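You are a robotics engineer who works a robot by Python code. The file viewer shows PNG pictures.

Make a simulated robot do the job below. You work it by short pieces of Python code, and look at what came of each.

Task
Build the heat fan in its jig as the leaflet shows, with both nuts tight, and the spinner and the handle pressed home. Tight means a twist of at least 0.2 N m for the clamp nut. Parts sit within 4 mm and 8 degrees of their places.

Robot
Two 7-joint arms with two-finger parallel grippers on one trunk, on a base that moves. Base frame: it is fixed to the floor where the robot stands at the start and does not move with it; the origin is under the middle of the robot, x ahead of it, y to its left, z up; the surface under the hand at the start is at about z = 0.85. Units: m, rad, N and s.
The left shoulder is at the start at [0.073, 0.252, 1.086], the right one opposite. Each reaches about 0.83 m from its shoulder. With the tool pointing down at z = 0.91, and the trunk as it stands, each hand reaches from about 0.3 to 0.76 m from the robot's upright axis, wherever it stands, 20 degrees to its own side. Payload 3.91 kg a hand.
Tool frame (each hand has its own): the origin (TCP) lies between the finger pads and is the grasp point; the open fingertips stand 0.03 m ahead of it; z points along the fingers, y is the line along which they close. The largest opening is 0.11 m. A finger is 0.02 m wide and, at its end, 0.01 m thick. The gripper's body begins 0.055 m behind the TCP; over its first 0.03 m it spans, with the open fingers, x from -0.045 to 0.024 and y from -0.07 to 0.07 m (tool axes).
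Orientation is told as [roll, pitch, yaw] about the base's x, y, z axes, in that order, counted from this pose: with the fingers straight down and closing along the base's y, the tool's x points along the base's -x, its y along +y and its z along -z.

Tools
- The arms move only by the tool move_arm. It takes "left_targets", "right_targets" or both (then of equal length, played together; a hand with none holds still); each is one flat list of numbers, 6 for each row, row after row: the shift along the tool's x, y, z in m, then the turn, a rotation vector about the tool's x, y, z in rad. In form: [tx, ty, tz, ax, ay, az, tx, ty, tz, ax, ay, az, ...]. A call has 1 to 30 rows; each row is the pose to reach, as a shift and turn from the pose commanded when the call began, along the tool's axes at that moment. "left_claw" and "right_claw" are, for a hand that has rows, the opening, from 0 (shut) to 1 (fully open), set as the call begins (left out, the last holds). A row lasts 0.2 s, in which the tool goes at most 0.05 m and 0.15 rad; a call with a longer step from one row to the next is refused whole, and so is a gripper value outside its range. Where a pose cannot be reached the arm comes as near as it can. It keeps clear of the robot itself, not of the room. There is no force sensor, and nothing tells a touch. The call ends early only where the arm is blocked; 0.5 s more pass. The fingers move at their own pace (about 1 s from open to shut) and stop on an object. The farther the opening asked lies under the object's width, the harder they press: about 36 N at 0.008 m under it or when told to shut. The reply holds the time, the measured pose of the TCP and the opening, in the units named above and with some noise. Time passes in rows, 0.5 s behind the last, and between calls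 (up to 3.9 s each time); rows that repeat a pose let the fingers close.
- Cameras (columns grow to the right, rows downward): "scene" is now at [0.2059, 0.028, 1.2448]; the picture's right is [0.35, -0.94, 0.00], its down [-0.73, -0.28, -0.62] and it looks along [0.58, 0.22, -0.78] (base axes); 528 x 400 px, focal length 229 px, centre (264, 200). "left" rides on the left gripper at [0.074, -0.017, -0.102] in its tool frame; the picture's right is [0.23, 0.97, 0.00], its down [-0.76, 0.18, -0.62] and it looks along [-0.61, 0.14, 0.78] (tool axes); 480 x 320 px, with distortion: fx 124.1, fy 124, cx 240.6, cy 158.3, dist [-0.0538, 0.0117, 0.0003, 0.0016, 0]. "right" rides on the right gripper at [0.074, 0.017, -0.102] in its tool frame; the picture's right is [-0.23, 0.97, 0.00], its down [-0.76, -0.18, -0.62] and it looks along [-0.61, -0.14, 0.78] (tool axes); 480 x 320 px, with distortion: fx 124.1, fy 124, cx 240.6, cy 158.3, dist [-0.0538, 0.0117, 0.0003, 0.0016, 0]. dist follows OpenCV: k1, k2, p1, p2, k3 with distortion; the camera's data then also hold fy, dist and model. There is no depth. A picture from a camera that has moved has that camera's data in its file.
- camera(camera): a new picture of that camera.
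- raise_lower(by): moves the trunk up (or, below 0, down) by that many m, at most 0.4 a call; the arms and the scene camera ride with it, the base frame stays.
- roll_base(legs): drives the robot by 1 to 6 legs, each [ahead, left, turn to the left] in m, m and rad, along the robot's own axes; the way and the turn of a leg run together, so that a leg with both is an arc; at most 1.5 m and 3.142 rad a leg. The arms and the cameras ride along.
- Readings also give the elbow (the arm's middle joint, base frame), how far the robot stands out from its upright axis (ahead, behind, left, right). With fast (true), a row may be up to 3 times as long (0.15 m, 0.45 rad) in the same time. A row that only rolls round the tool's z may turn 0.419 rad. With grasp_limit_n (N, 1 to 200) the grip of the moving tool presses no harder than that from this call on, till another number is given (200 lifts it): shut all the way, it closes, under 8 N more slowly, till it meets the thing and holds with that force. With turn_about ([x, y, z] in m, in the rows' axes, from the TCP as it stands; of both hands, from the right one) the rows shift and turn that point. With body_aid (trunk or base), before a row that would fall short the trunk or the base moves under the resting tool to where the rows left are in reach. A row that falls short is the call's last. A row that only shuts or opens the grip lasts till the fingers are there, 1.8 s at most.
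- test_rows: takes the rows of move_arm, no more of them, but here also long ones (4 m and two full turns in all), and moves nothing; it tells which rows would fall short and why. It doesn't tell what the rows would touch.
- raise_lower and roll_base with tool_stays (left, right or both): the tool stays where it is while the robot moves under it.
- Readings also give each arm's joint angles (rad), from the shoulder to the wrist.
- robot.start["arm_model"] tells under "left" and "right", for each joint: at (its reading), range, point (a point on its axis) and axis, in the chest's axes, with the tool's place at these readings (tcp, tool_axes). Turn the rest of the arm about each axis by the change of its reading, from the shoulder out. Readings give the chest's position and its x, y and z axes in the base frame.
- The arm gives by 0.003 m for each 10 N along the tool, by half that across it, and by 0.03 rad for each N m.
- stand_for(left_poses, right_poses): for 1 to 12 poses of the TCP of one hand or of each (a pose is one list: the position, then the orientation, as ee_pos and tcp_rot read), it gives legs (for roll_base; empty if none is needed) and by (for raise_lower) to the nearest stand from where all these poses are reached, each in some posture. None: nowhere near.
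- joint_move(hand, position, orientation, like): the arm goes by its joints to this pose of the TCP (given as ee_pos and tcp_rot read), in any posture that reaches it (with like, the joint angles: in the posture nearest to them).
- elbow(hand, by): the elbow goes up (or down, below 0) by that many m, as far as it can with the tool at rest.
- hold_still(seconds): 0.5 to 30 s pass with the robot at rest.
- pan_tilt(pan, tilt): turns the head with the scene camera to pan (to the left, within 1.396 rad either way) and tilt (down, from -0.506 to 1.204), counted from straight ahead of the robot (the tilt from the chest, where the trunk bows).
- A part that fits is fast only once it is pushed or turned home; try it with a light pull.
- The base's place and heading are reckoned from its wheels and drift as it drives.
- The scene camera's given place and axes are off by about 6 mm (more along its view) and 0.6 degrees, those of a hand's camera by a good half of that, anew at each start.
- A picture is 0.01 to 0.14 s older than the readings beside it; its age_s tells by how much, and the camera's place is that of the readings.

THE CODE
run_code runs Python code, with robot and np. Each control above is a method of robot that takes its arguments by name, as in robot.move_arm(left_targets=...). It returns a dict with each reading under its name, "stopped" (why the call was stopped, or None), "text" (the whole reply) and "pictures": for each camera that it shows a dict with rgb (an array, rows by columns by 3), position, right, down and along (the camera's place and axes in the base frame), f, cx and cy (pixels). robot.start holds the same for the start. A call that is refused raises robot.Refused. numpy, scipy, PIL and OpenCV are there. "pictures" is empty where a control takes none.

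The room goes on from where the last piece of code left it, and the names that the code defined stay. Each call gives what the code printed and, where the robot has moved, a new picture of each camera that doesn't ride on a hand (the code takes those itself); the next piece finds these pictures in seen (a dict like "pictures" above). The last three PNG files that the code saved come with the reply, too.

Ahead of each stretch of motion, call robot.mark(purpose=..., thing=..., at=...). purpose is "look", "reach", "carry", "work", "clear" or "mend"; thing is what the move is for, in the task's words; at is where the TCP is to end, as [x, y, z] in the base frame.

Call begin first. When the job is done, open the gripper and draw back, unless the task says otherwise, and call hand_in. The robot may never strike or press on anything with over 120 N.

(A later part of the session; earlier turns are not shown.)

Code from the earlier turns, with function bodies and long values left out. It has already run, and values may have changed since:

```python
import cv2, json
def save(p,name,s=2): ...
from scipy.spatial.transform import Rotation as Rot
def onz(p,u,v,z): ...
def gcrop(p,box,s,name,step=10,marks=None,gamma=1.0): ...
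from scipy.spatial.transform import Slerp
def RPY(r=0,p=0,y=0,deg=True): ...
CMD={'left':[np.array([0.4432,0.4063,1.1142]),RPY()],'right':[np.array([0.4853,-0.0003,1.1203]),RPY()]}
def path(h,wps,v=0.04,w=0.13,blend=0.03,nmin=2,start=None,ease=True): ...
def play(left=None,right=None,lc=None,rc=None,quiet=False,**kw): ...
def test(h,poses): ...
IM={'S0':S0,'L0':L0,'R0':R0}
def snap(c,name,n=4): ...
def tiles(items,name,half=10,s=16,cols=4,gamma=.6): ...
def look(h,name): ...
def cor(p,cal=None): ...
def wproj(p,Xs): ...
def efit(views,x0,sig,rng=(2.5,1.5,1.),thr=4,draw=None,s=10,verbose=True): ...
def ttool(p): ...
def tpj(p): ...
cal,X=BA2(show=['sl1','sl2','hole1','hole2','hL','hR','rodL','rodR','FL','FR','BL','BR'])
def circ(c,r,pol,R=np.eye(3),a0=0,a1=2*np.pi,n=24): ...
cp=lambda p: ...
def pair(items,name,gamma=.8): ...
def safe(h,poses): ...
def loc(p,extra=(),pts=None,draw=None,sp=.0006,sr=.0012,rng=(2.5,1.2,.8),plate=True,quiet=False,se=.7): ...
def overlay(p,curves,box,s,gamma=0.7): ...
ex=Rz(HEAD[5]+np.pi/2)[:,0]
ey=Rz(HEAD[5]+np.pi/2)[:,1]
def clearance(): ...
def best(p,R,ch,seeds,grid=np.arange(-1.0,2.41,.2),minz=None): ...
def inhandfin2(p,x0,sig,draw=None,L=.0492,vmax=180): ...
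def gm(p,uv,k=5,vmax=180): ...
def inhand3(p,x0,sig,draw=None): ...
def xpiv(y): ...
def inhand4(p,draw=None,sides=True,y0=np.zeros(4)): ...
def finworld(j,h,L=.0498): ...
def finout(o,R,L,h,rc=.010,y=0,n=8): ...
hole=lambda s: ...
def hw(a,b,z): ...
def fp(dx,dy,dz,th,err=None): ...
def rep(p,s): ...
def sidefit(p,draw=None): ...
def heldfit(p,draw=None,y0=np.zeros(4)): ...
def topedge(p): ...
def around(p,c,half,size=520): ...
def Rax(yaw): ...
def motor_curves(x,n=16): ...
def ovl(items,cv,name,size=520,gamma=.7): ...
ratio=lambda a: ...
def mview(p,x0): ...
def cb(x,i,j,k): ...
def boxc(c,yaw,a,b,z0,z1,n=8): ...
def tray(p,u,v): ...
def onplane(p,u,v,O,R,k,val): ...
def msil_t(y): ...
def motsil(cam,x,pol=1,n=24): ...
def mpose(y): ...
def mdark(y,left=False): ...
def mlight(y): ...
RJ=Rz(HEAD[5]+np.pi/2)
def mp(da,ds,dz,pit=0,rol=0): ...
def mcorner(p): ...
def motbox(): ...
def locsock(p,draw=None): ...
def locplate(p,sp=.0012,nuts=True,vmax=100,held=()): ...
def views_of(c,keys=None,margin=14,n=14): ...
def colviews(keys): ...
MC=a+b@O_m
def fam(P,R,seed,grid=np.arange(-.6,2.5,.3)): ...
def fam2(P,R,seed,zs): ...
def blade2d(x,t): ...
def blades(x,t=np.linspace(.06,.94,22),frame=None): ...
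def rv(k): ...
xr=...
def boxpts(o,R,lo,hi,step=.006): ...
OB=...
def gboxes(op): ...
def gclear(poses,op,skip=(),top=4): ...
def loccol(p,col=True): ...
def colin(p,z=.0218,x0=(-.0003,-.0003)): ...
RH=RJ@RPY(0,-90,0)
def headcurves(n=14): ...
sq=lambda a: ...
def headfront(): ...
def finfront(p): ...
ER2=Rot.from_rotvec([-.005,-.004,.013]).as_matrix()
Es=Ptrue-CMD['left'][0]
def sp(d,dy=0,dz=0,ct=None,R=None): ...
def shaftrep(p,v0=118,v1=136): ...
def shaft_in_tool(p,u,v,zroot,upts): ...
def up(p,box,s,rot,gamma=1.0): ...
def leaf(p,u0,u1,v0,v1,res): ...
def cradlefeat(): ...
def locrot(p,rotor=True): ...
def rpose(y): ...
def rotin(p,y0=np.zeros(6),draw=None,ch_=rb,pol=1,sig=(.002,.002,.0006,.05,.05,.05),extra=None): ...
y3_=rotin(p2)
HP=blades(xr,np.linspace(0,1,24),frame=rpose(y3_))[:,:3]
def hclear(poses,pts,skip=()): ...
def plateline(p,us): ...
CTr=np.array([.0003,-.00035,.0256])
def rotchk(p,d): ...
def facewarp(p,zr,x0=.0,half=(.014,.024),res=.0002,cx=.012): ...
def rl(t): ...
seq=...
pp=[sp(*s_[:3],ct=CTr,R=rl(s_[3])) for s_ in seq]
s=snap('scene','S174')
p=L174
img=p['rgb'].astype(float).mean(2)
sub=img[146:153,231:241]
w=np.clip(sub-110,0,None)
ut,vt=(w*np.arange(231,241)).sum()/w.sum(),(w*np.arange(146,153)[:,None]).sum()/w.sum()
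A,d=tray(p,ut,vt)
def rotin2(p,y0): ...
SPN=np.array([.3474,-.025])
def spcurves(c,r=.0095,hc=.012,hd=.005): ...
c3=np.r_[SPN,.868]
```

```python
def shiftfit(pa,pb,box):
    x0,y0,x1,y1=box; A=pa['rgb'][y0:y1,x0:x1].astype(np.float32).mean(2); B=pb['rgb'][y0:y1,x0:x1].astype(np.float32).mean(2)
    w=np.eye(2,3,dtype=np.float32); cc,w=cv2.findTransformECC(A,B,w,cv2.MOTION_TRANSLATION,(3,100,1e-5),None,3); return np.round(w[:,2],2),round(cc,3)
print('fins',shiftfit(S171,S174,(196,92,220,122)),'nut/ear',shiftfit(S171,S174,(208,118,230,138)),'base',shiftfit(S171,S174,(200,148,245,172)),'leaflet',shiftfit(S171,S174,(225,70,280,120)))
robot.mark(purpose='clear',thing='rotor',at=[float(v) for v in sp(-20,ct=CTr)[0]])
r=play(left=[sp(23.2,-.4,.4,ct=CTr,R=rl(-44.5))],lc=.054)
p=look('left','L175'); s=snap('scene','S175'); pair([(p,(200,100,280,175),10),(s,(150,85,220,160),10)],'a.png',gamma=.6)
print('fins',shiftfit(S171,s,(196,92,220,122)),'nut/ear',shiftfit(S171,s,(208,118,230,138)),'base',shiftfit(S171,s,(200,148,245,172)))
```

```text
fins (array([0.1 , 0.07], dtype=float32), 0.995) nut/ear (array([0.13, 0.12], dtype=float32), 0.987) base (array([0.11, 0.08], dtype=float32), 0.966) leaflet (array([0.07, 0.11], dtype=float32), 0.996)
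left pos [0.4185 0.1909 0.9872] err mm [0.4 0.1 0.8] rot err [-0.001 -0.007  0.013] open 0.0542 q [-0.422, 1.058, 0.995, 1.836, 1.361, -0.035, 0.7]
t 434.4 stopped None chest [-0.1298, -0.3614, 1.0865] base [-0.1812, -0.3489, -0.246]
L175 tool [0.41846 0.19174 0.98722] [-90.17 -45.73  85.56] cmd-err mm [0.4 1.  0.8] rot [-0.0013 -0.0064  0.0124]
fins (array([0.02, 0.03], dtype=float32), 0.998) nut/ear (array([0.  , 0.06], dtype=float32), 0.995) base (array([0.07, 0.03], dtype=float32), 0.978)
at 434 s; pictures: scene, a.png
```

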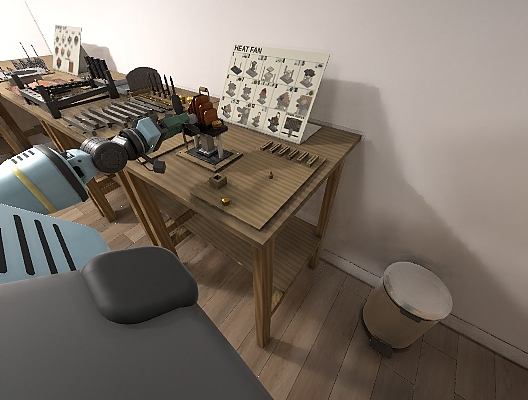

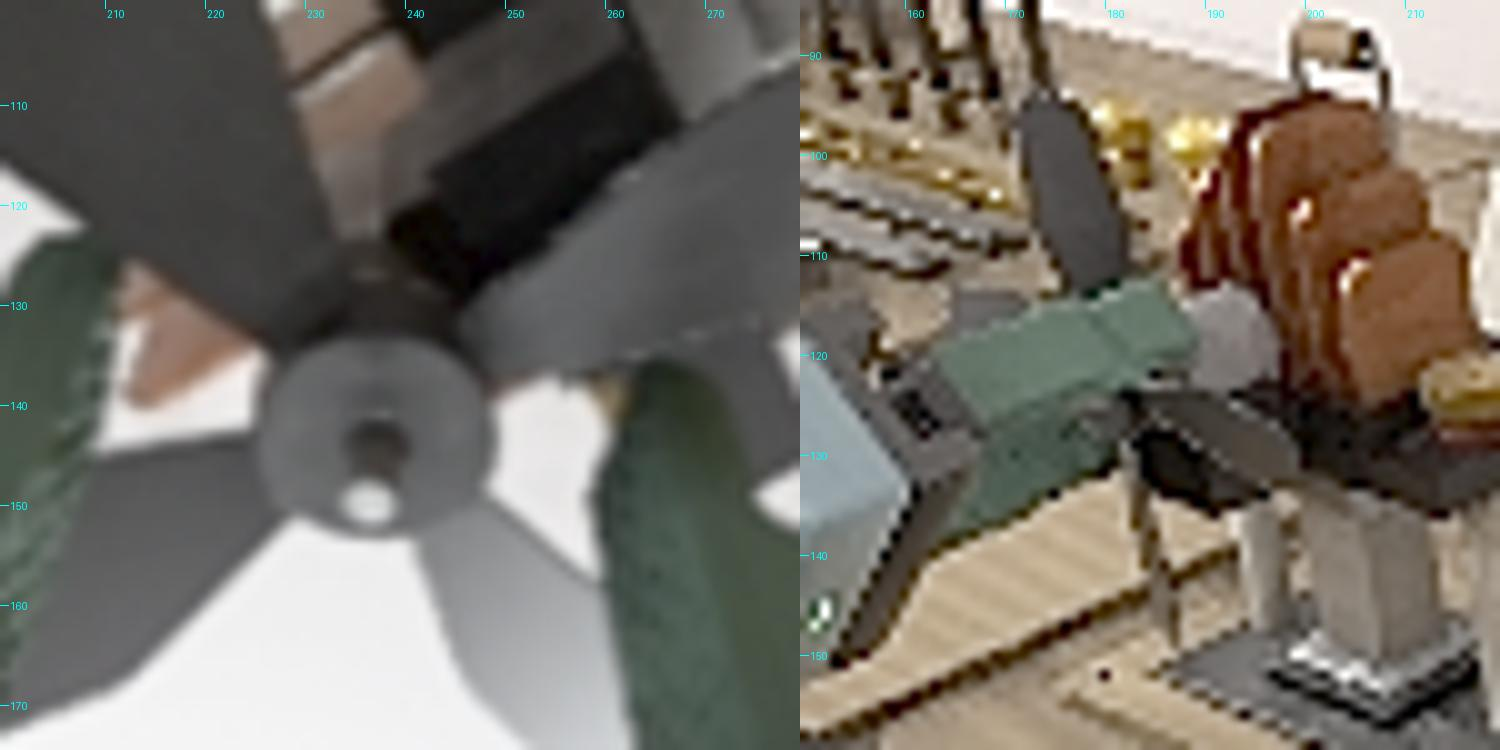

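```python
Pw,Rw=sp(23.9,0,0,ct=CTr,R=rl(-44.5)); Pw=Pw+Es+ex*.0006; Rw=ER2@Rw
OB['rotor']=np.vstack([HP@Rw.T+Pw,circ(np.array([0,0,.0156]),.013,0)[:,:3]@Rw.T+Pw])
OB['peg']=boxpts(np.r_[xr[:2],0],np.eye(3),np.array([-.008,-.008,.86]),np.array([.008,.008,.885]))
SPN=np.array([.347,-.0246]); Rs=RJ@RPY(0,0,0); Ps=np.r_[SPN,.8915]
P0,R0_=CMD['left']; sl_=Slerp([0,1],Rot.from_matrix([R0_,Rs]))
pp=path('left',[(P0-ex*.05,R0_),((.352,.03,.985),sl_(.8).as_matrix()),(Ps+[0,0,.06],Rs),(Ps+[0,0,.028],Rs)],v=.038,w=.135,blend=.02)
dense=[(pp[i][0]*(1-t)+pp[i+1][0]*t,pp[i][1]) for i in range(len(pp)-1) for t in (0,.5)]
print(len(pp)); gclear(dense[3:],.054,top=6); safe('left',pp)
robot.mark(purpose='reach',thing='spinner',at=[float(v) for v in Ps])
r=play(left=pp); clearance()
p=look('left','L176'); save(p,'a.png',3); s=snap('scene','S176'); gcrop(s,(150,80,240,175),11,'b.png',gamma=.8)
```

```text
17
[(('cradle', 'f+'), np.float64(23.5), 28), (('spinner', 'f-'), np.float64(25.5), 28), (('spinner', 'f+'), np.float64(25.9), 28), (('shaft', 'f+'), np.float64(29.5), 2), (('rotor', 'f-'), np.float64(34.0), 5), (('rotor', 'f+'), np.float64(34.5), 0)]
left pos [ 0.3471 -0.0269  0.9179] err mm [ 0.1 -2.3 -1.6] rot err [-0.003 -0.005  0.011] open 0.0542 q [-0.915, 1.744, 1.527, 1.95, 1.613, -1.621, 0.731]
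t 438.6 stopped None chest [-0.1302, -0.3618, 1.0904] base [-0.1812, -0.3489, -0.246]
elbow [0.111 0.173 1.089] wrist [ 0.346 -0.026  1.107] forearm axis to fins 0.245
L176 tool [ 0.3481  -0.02598  0.91859] [-0.2  -0.19 -3.92] cmd-err mm [ 1.1 -1.4 -0.9] rot [-0.0038 -0.0031  0.0105]
at 439 s; pictures: scene, a.png, b.png
```

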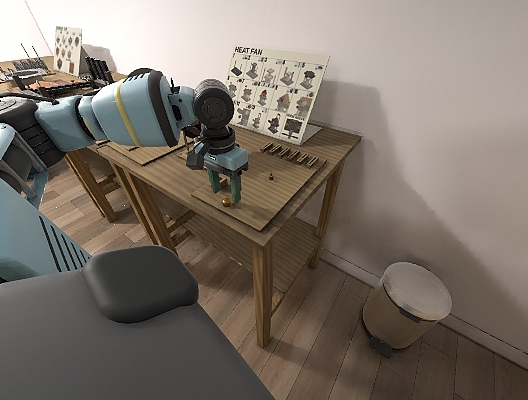

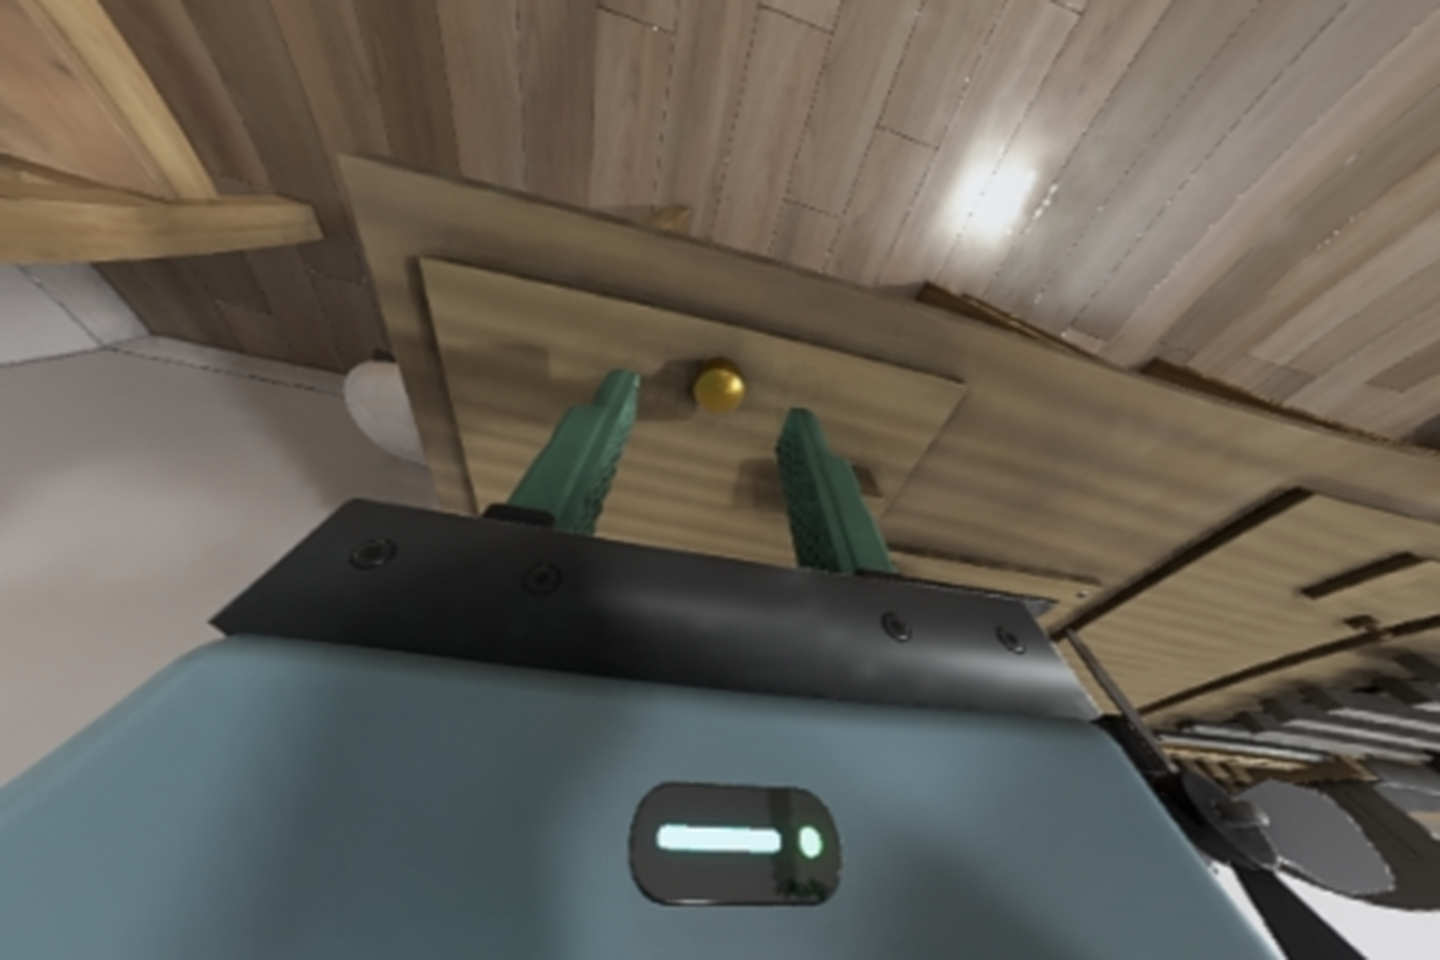

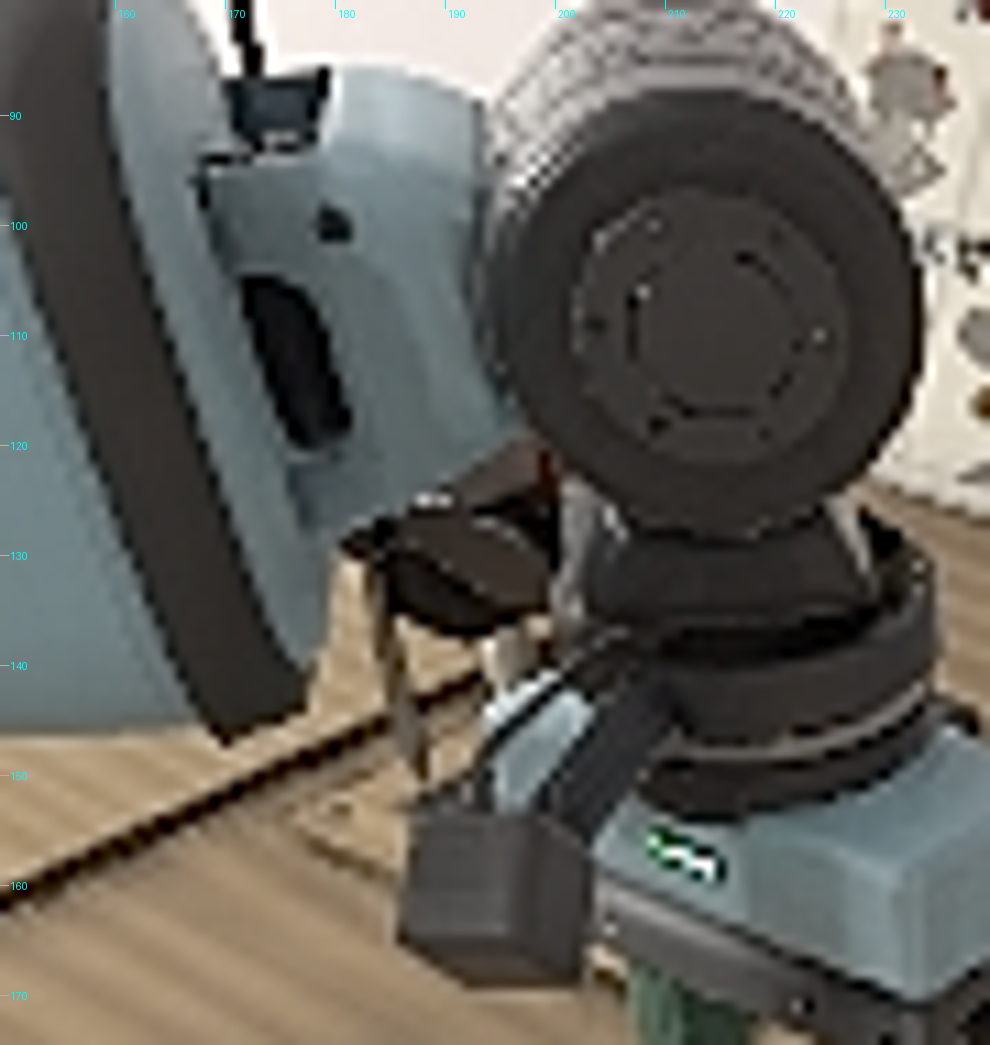

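```python
def spv(p,x0,pj=None,c=None):
    c=cp(p); a0=np.arctan2(*(c[:2]-x0[:2])[::-1])
    return [(p,lambda a:a[...,1],lambda x:circ([x[0],x[1],.86+x[3]],x[2],-1,a0=a0-1.1,a1=a0+1.1,n=12)),(p,lambda a:a[...,2]*2,lambda x:np.vstack([circ([x[0],x[1],.86],x[2],1,a0=a0-1.3,a1=a0+1.3,n=12),circ([x[0],x[1],.86+x[3]],x[2],1,a0=a0+1.5,a1=a0+2.1,n=4),circ([x[0],x[1],.86+x[3]],x[2],1,a0=a0-2.1,a1=a0-1.5,n=4)]))]
xs0=np.array([*SPN,.0098,.012])
xs=efit(sum([spv(q,xs0) for q in (L149,L150,L152)],[])+spv(IM['S139'],xs0)[1:]+spv(L141,xs0)[1:],xs0,[.002,.002,.002,.002],rng=(2,1.2,1),thr=2,draw='b.png')
pair([(L149,(282,45,312,75),12),(L141,(162,118,192,148),12),(L176,(125,72,155,102),12),(L176,(307,112,337,142),12)],'a.png',gamma=.7)
```

```text
fit [ 0.34649 -0.02411  0.00944  0.01278] sd [0.00007 0.00006 0.00004 0.00011] n [12, 19, 12, 20, 12, 20, 10, 15] rms px 0.41
at 439 s; pictures: b.png, a.png
```

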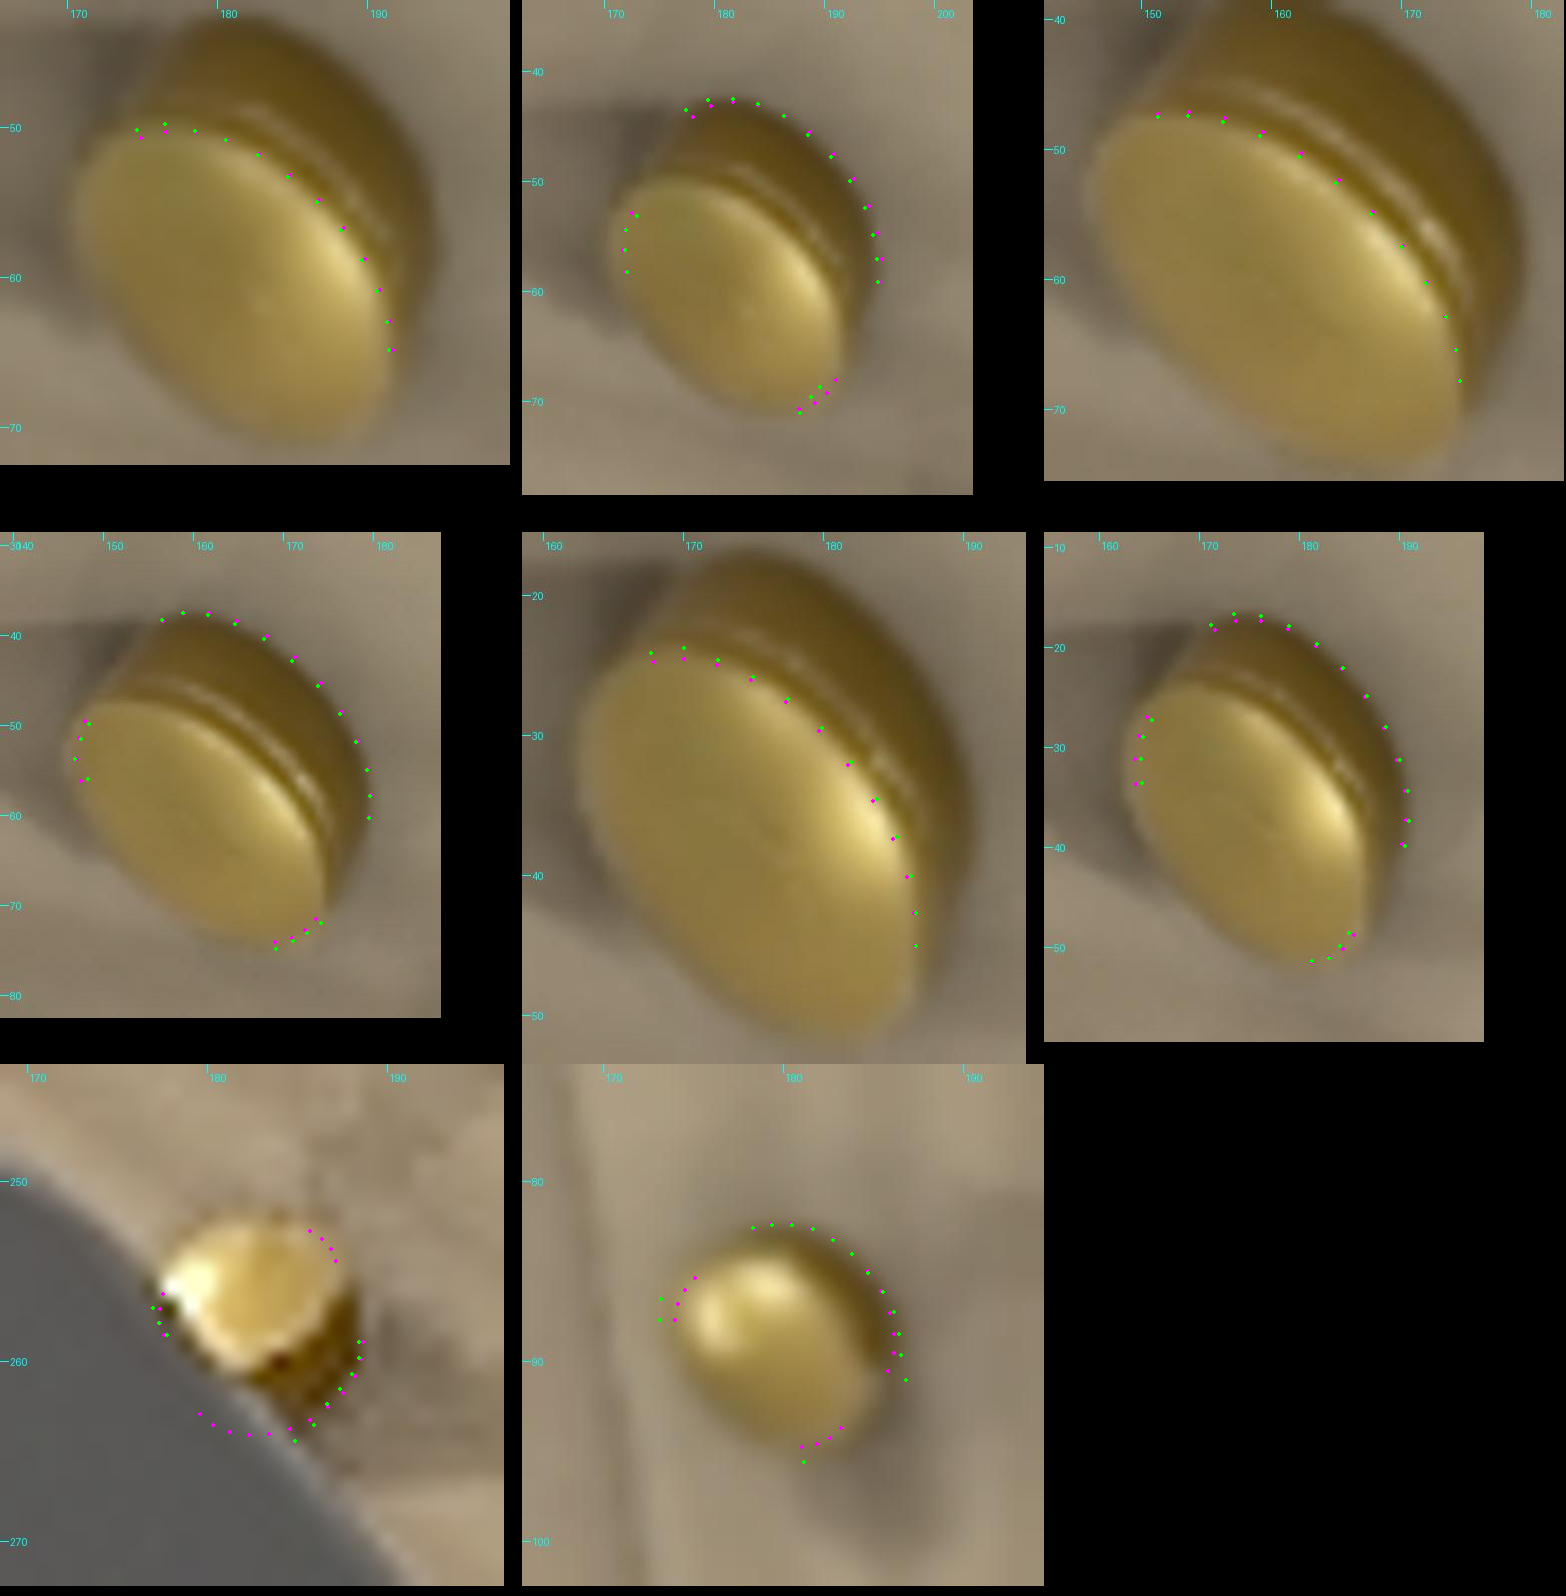

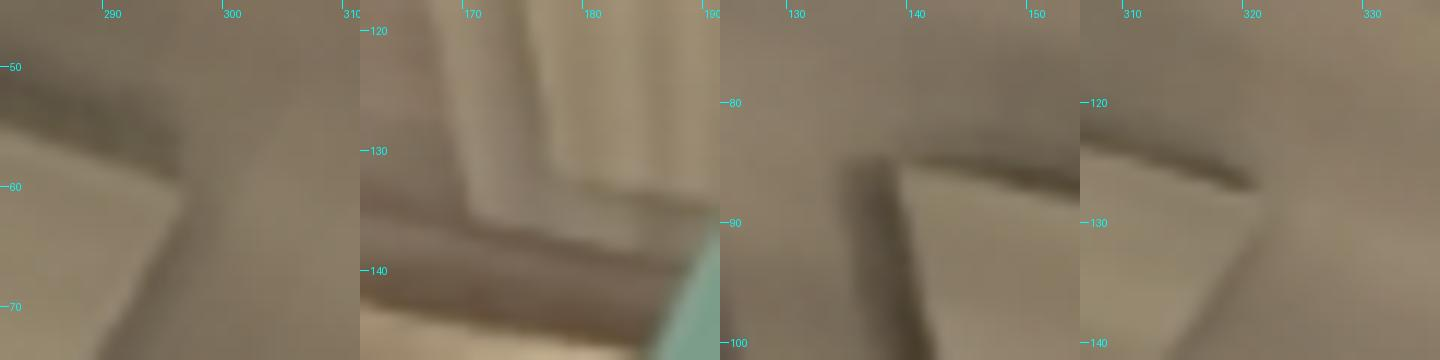

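```python
X['trayFL']=onz(cor(L149),297.1,60.3,.86); X['trayFR']=onz(cor(L141),177.7,131.8,.86); print(X['trayFL'],X['trayFR'])
s=IM['S161']; print(wproj(s,np.array([X['trayFL'],X['trayFR']])))
p=L176; SPN=np.array([.3465,-.0242]); xs=np.r_[SPN,.0098,.0126]
def locspin(p,pts):
    V=spv(p,xs); loc(p,[(v[1],v[2](xs)) for v in V],pts=pts,plate=False,sp=.0015,sr=.0015,rng=(2.5,1.2,1))
gcrop(p,(345,185,375,210),20,'b.png',gamma=.7)
locspin(p,{'trayFL':(322.2,127.6),'FL':(360.5,198.0)})
print(wproj(p,X['trayFR']))
a,b=ttool(p); print('spinner base in tool',b.T@(np.r_[SPN,.86]-a))
overlay(p,spcurves(SPN,.0098,.0126,.003),(222,110,258,146),24).save('a.png')
```

```text
[0.33027 0.08632 0.86   ] [ 0.31635 -0.14123  0.86   ]
[[190.38361 193.9241 ]
 [259.36923 230.49518]]
L176 shift [-0.5  0.   0.1] [-0.0003  0.0004  0.0001] n [12, 13] med px 0.15 [[0.1, 0.3], [0.0, -0.3]]
  true tool [ 0.34758 -0.02597  0.91863] [-0.22 -0.17 -3.91] minus cmd [ 0.6 -1.4 -0.9]
[[139.9959   85.84959]]
spinner base in tool [0.00137 0.00192 0.05861]
at 439 s; pictures: b.png, a.png
```

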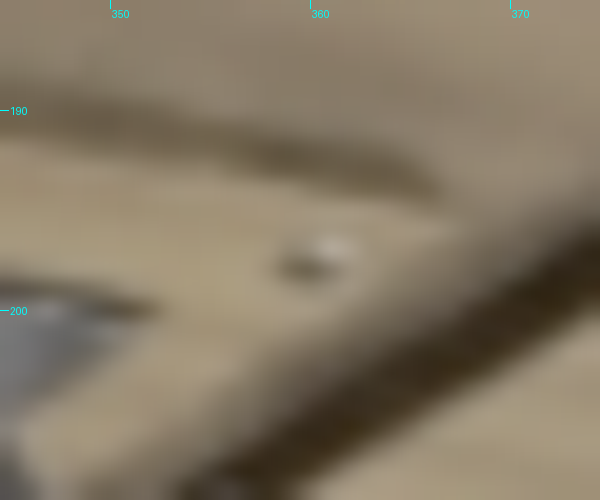

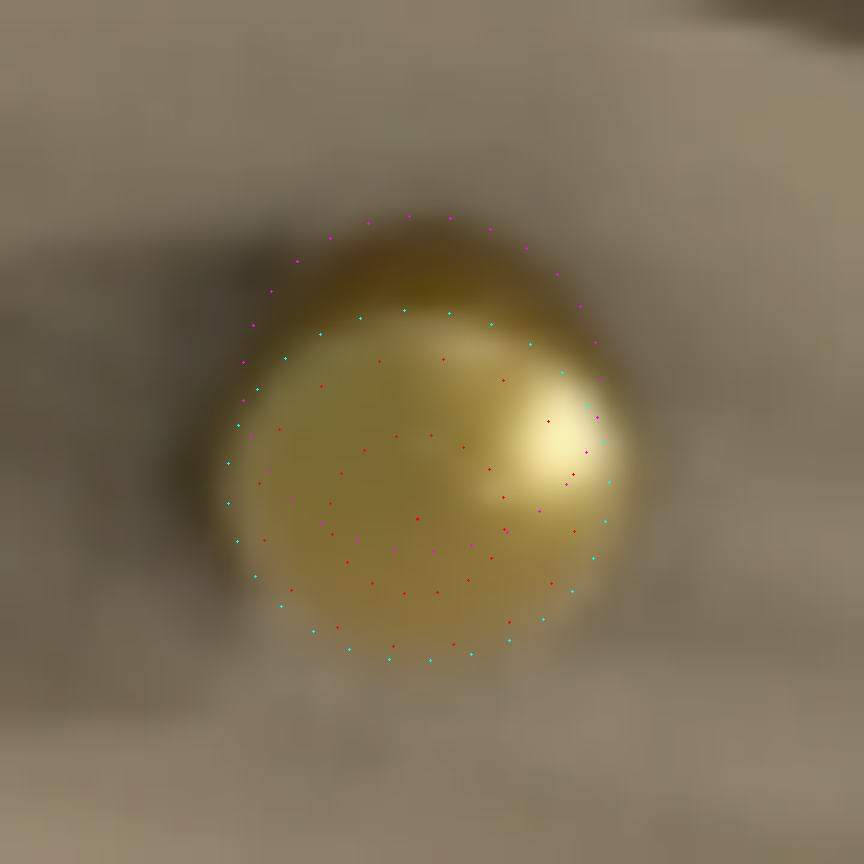

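```python
E3=np.array([.0006,-.0014,-.0009]); ER4=Rot.from_rotvec([-.004,-.003,.0105]).as_matrix()
Pt=np.r_[SPN,.8912]-Rs@[0,-.00035,0]
r=play(left=path('left',[(Pt-E3,ER4.T@Rs)],v=.01),lc=.031)
p=look('left','L177'); uv=wproj(p,np.array([X['trayFL'],X['trayFR'],X['FL']])); print(uv)
tiles([(p,*uv[i]) for i in range(3)],'b.png',cols=3)
V=spv(p,xs); loc(p,[(v[1],v[2](xs)[:12]) for v in V],plate=False,sp=.001,sr=.0015,rng=(2,1.2,1))
overlay(p,spcurves(SPN,.0098,.0126,.003),(215,118,260,160),22).save('a.png')
```

```text
left pos [ 0.3472 -0.0228  0.8923] err mm [ 1.3 -0.3  0.2] rot err [-0.006 -0.007  0.005] open 0.0312 q [-0.935, 1.738, 1.447, 1.946, 1.576, -1.536, 0.703]
t 439.9 stopped None chest [-0.131, -0.3612, 1.0958] base [-0.1812, -0.3489, -0.246]
L177 tool [ 0.34704 -0.02243  0.89225] [-0.22 -0.17 -4.84] cmd-err mm [1.1 0.  0.2] rot [-0.0081 -0.0056  0.0049]
[[331.41642 136.25279]
 [118.9438   92.67849]
 [370.7878  207.71884]]
L177 shift [ 0.3 -0.3  0.1] [-0.     -0.0001 -0.    ] n [11, 9] med px 0.11 
  true tool [ 0.3473  -0.02275  0.89236] [-0.22 -0.17 -4.84] minus cmd [ 1.4 -0.3  0.3]
at 440 s; pictures: scene, b.png, a.png
```

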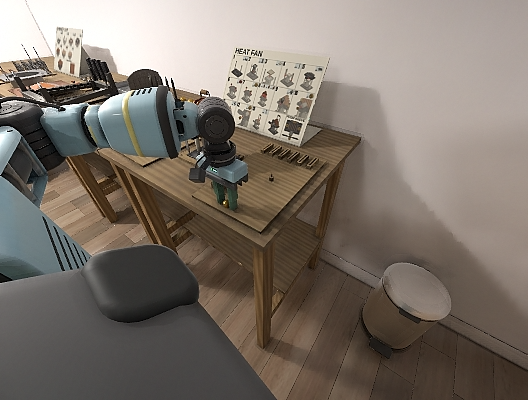

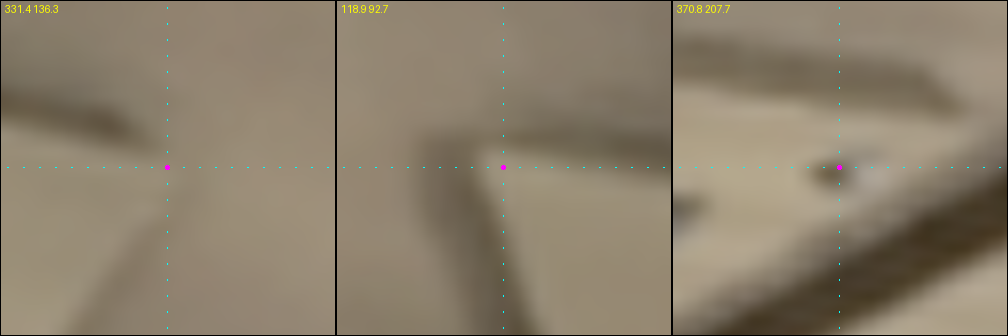

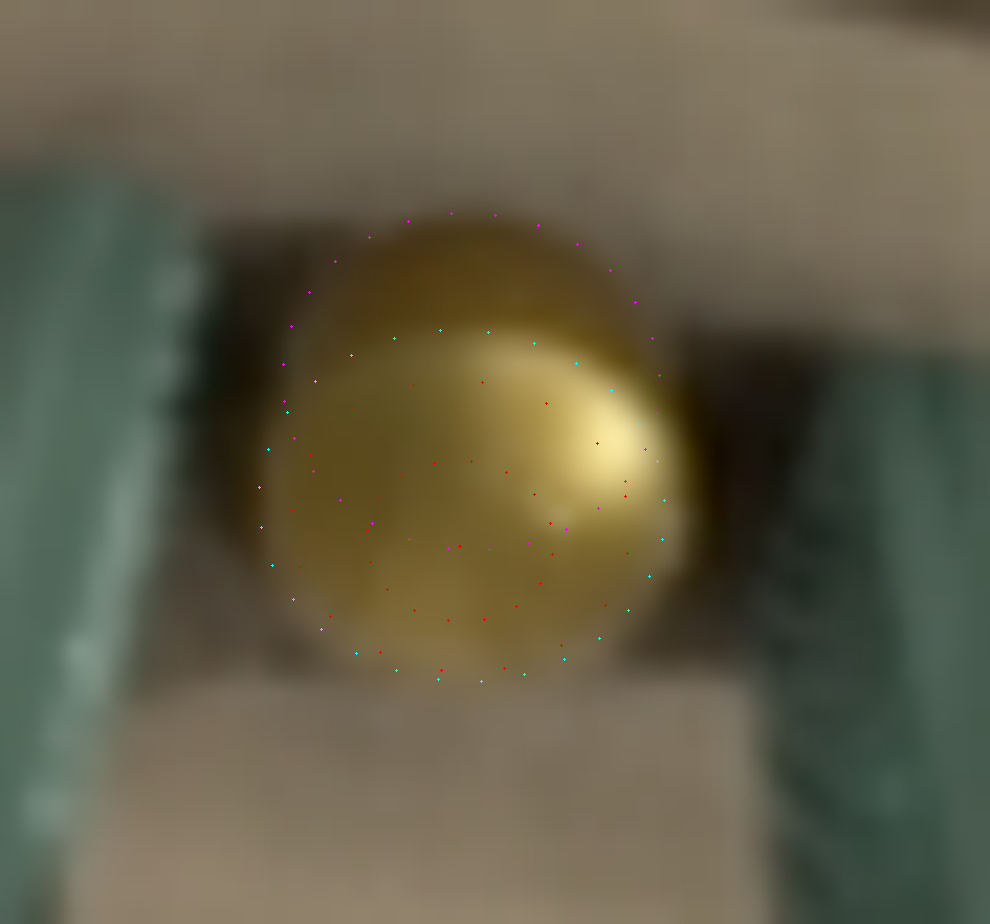

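```python
r=play(left=[(CMD['left'][0]+[-.0007,-.0007,-.0005],CMD['left'][1])],lc=0,grasp_limit_n=35)
p=look('left','L178'); uv=wproj(p,np.array([X['trayFL'],X['trayFR'],X['FL']])); tiles([(p,*uv[i]) for i in range(3)],'b.png',cols=3)
robot.mark(purpose='carry',thing='spinner',at=[float(v) for v in MC-ex*.066])
r=play(left=path('left',[(CMD['left'][0]+[0,0,.02],None)],v=.01))
p=look('left','L179'); pair([(L178,(218,120,258,160),19),(p,(218,120,258,160),19)],'a.png',gamma=.6)
```

```text
left pos [ 0.3462 -0.0238  0.8915] err mm [ 1.  -0.6 -0.1] rot err [-0.006 -0.007  0.005] open 0.0184 q [-0.935, 1.737, 1.447, 1.95, 1.576, -1.536, 0.705]
t 440.6 stopped None chest [-0.1311, -0.3612, 1.0958] base [-0.1812, -0.3489, -0.246]
L178 tool [ 0.347   -0.02296  0.89233] [-0.18 -0.14 -4.86] cmd-err mm [1.8 0.2 0.7] rot [-0.0073 -0.0052  0.0047]
left pos [ 0.3467 -0.025   0.9115] err mm [ 1.5 -1.8 -0.1] rot err [-0.006 -0.007  0.005] open 0.0184 q [-0.909, 1.742, 1.454, 1.946, 1.595, -1.571, 0.707]
t 441.7 stopped None chest [-0.1329, -0.3614, 1.1022] base [-0.1812, -0.3489, -0.246]
L179 tool [ 0.34814 -0.0245   0.91264] [-0.14 -0.22 -4.85] cmd-err mm [ 2.9 -1.4  1. ] rot [-0.0068 -0.0066  0.0048]
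at 442 s; pictures: scene, b.png, a.png
```

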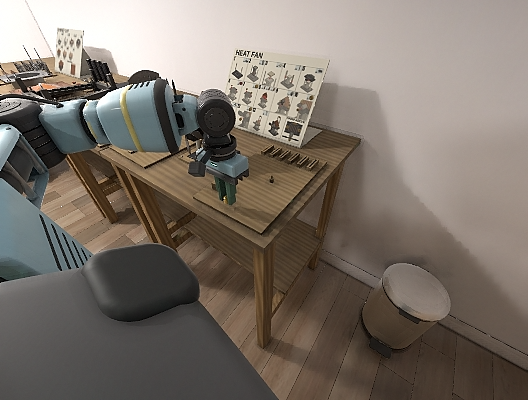

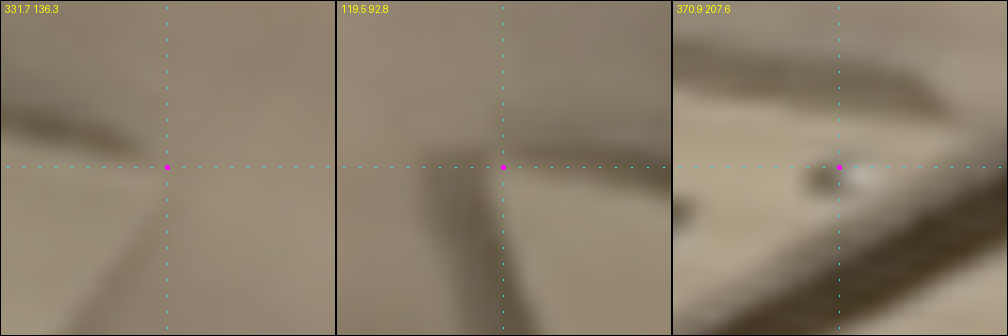

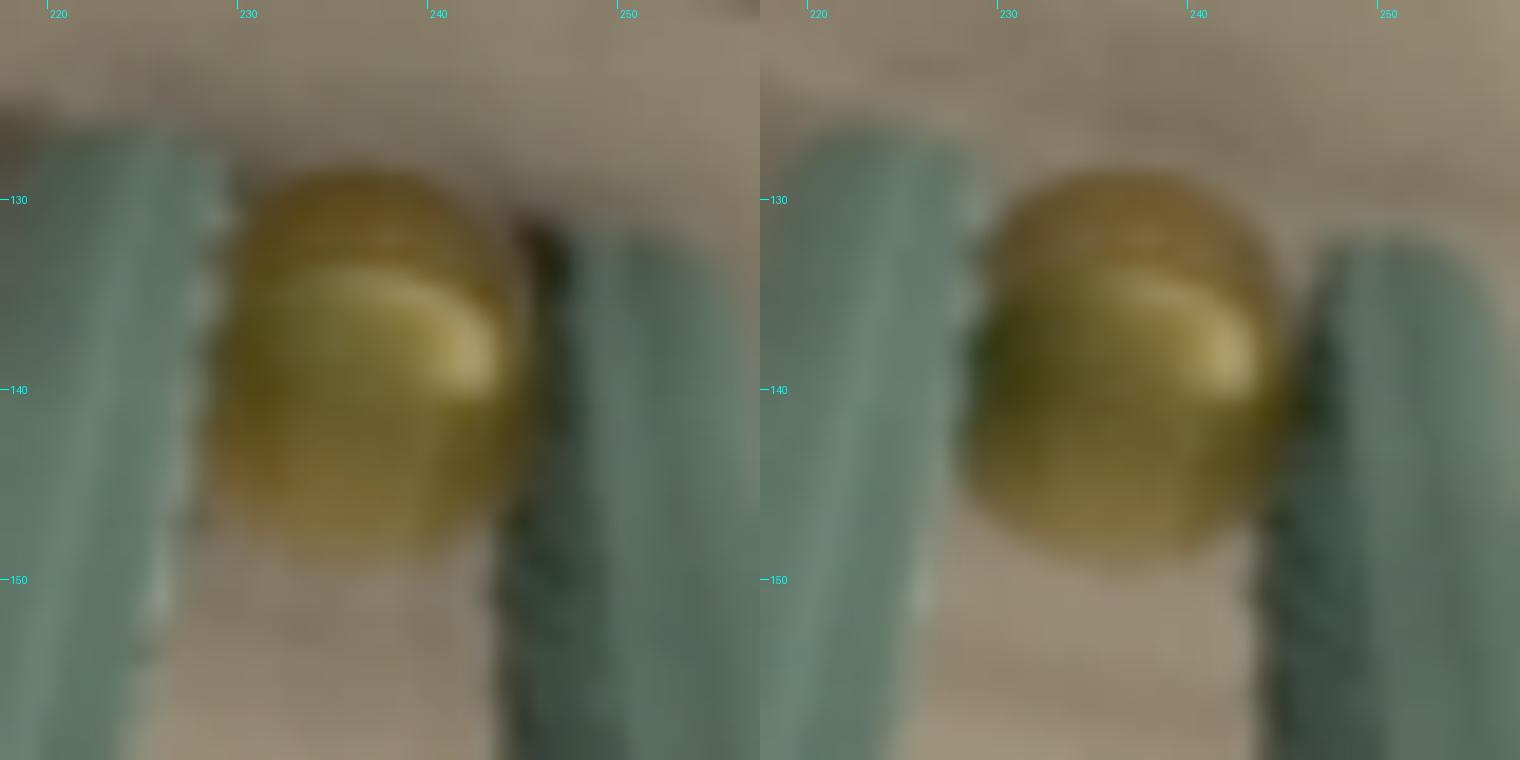

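```python
def spin_in(p,zb=.0316,r0=.0099):
    return efit([(p,lambda a:a[...,2]*2,lambda x:circ([x[0],x[1],zb],x[2],1,a0=-.9,a1=.9,n=12),tpj(p)),(p,lambda a:a[...,1],lambda x:circ([x[0],x[1],zb-x[3]],x[2],-1,a0=-.5,a1=.9,n=10),tpj(p)),(p,lambda a:a[...,2]*2,lambda x:circ([x[0],x[1],zb-x[3]],x[2],1,a0=np.pi-.7,a1=np.pi+.7,n=10),tpj(p))],[0,-.00035,r0,.0126],[.002,.0002,.0002,.001],rng=(1.5,1,1),thr=1.5)
for q in (L178,L179): xsi=spin_in(q)
CTs=np.array([xsi[0],-.00035,.0316])
P0,R0_=CMD['left']; Ph,Rh3=sp(-22,0,0,ct=CTs); sl_=Slerp([0,1],Rot.from_matrix([R0_,Rh3]))
pp=path('left',[((.342,-.005,.975),sl_(.15).as_matrix()),(Ph-ex*.022-ey*.02,Rh3),(Ph,Rh3)],v=.032,w=.125,blend=.025)
print(len(pp)); gclear(pp,.0184,skip=('spinner',)); hclear(pp,circ(CTs,.01,0)[:,:3],skip=('spinner',)); test('left',pp)
```

```text
fit [ 0.0001  -0.00062  0.00969  0.01251] sd [0.00016 0.00014 0.00009 0.00029] n [11, 10, 10] rms px 0.31
fit [ 0.00006 -0.00048  0.00968  0.01257] sd [0.00015 0.00011 0.00009 0.00029] n [12, 9, 10] rms px 0.23
16
[(('table', 'cam'), np.float64(26.2), 13), (('shaft', 'f-'), np.float64(26.8), 15), (('shaft', 'f+'), np.float64(27.6), 15), (('cradle', 'f+'), np.float64(32.6), 0)]
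[('shaft', (np.float64(24.9), 15)), ('table', (np.float64(34.1), 0)), ('rotor', (np.float64(36.2), 15)), ('collar', (np.float64(45.9), 15)), ('cradle', (np.float64(49.4), 0))]
every row is in reach
at 442 s; pictures: scene
```

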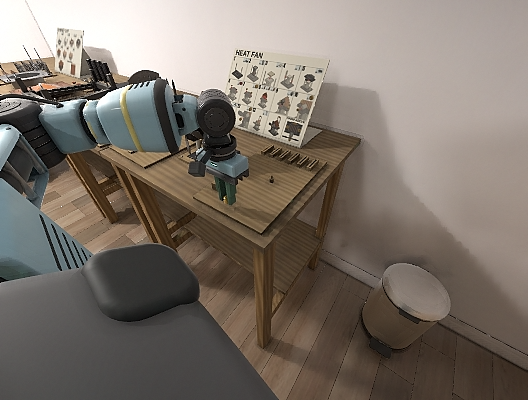

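```python
r=play(left=pp); clearance()
p=look('left','L180'); save(p,'a.png',3); gcrop(p,(216,103,260,155),24,'b.png',gamma=.5,step=2)
s=snap('scene','S180'); gcrop(s,(135,85,235,175),11,'c.png',gamma=.8); xsi2=spin_in(p)
```

```text
left pos [0.3676 0.1938 0.9847] err mm [ 0.5 -1.3 -1.4] rot err [-0.003 -0.003  0.008] open 0.0184 q [-0.675, 0.967, 1.091, 1.925, 1.042, 0.093, 0.274]
t 445.3 stopped None chest [-0.1328, -0.3613, 1.1022] base [-0.1812, -0.3489, -0.246]
elbow [-0.13   0.199  1.019] wrist [0.177 0.21  0.985] forearm axis to fins 0.319
L180 tool [0.36726 0.19498 0.98449] [ 49.52 -89.88 -54.38] cmd-err mm [ 0.2 -0.1 -1.6] rot [-0.0033 -0.0028  0.0072]
fit [ 0.00039 -0.00029  0.00931  0.01176] sd [0.00018 0.00013 0.00011 0.00035] n [12, 5, 10] rms px 0.34
at 445 s; pictures: scene, a.png, b.png, c.png
```

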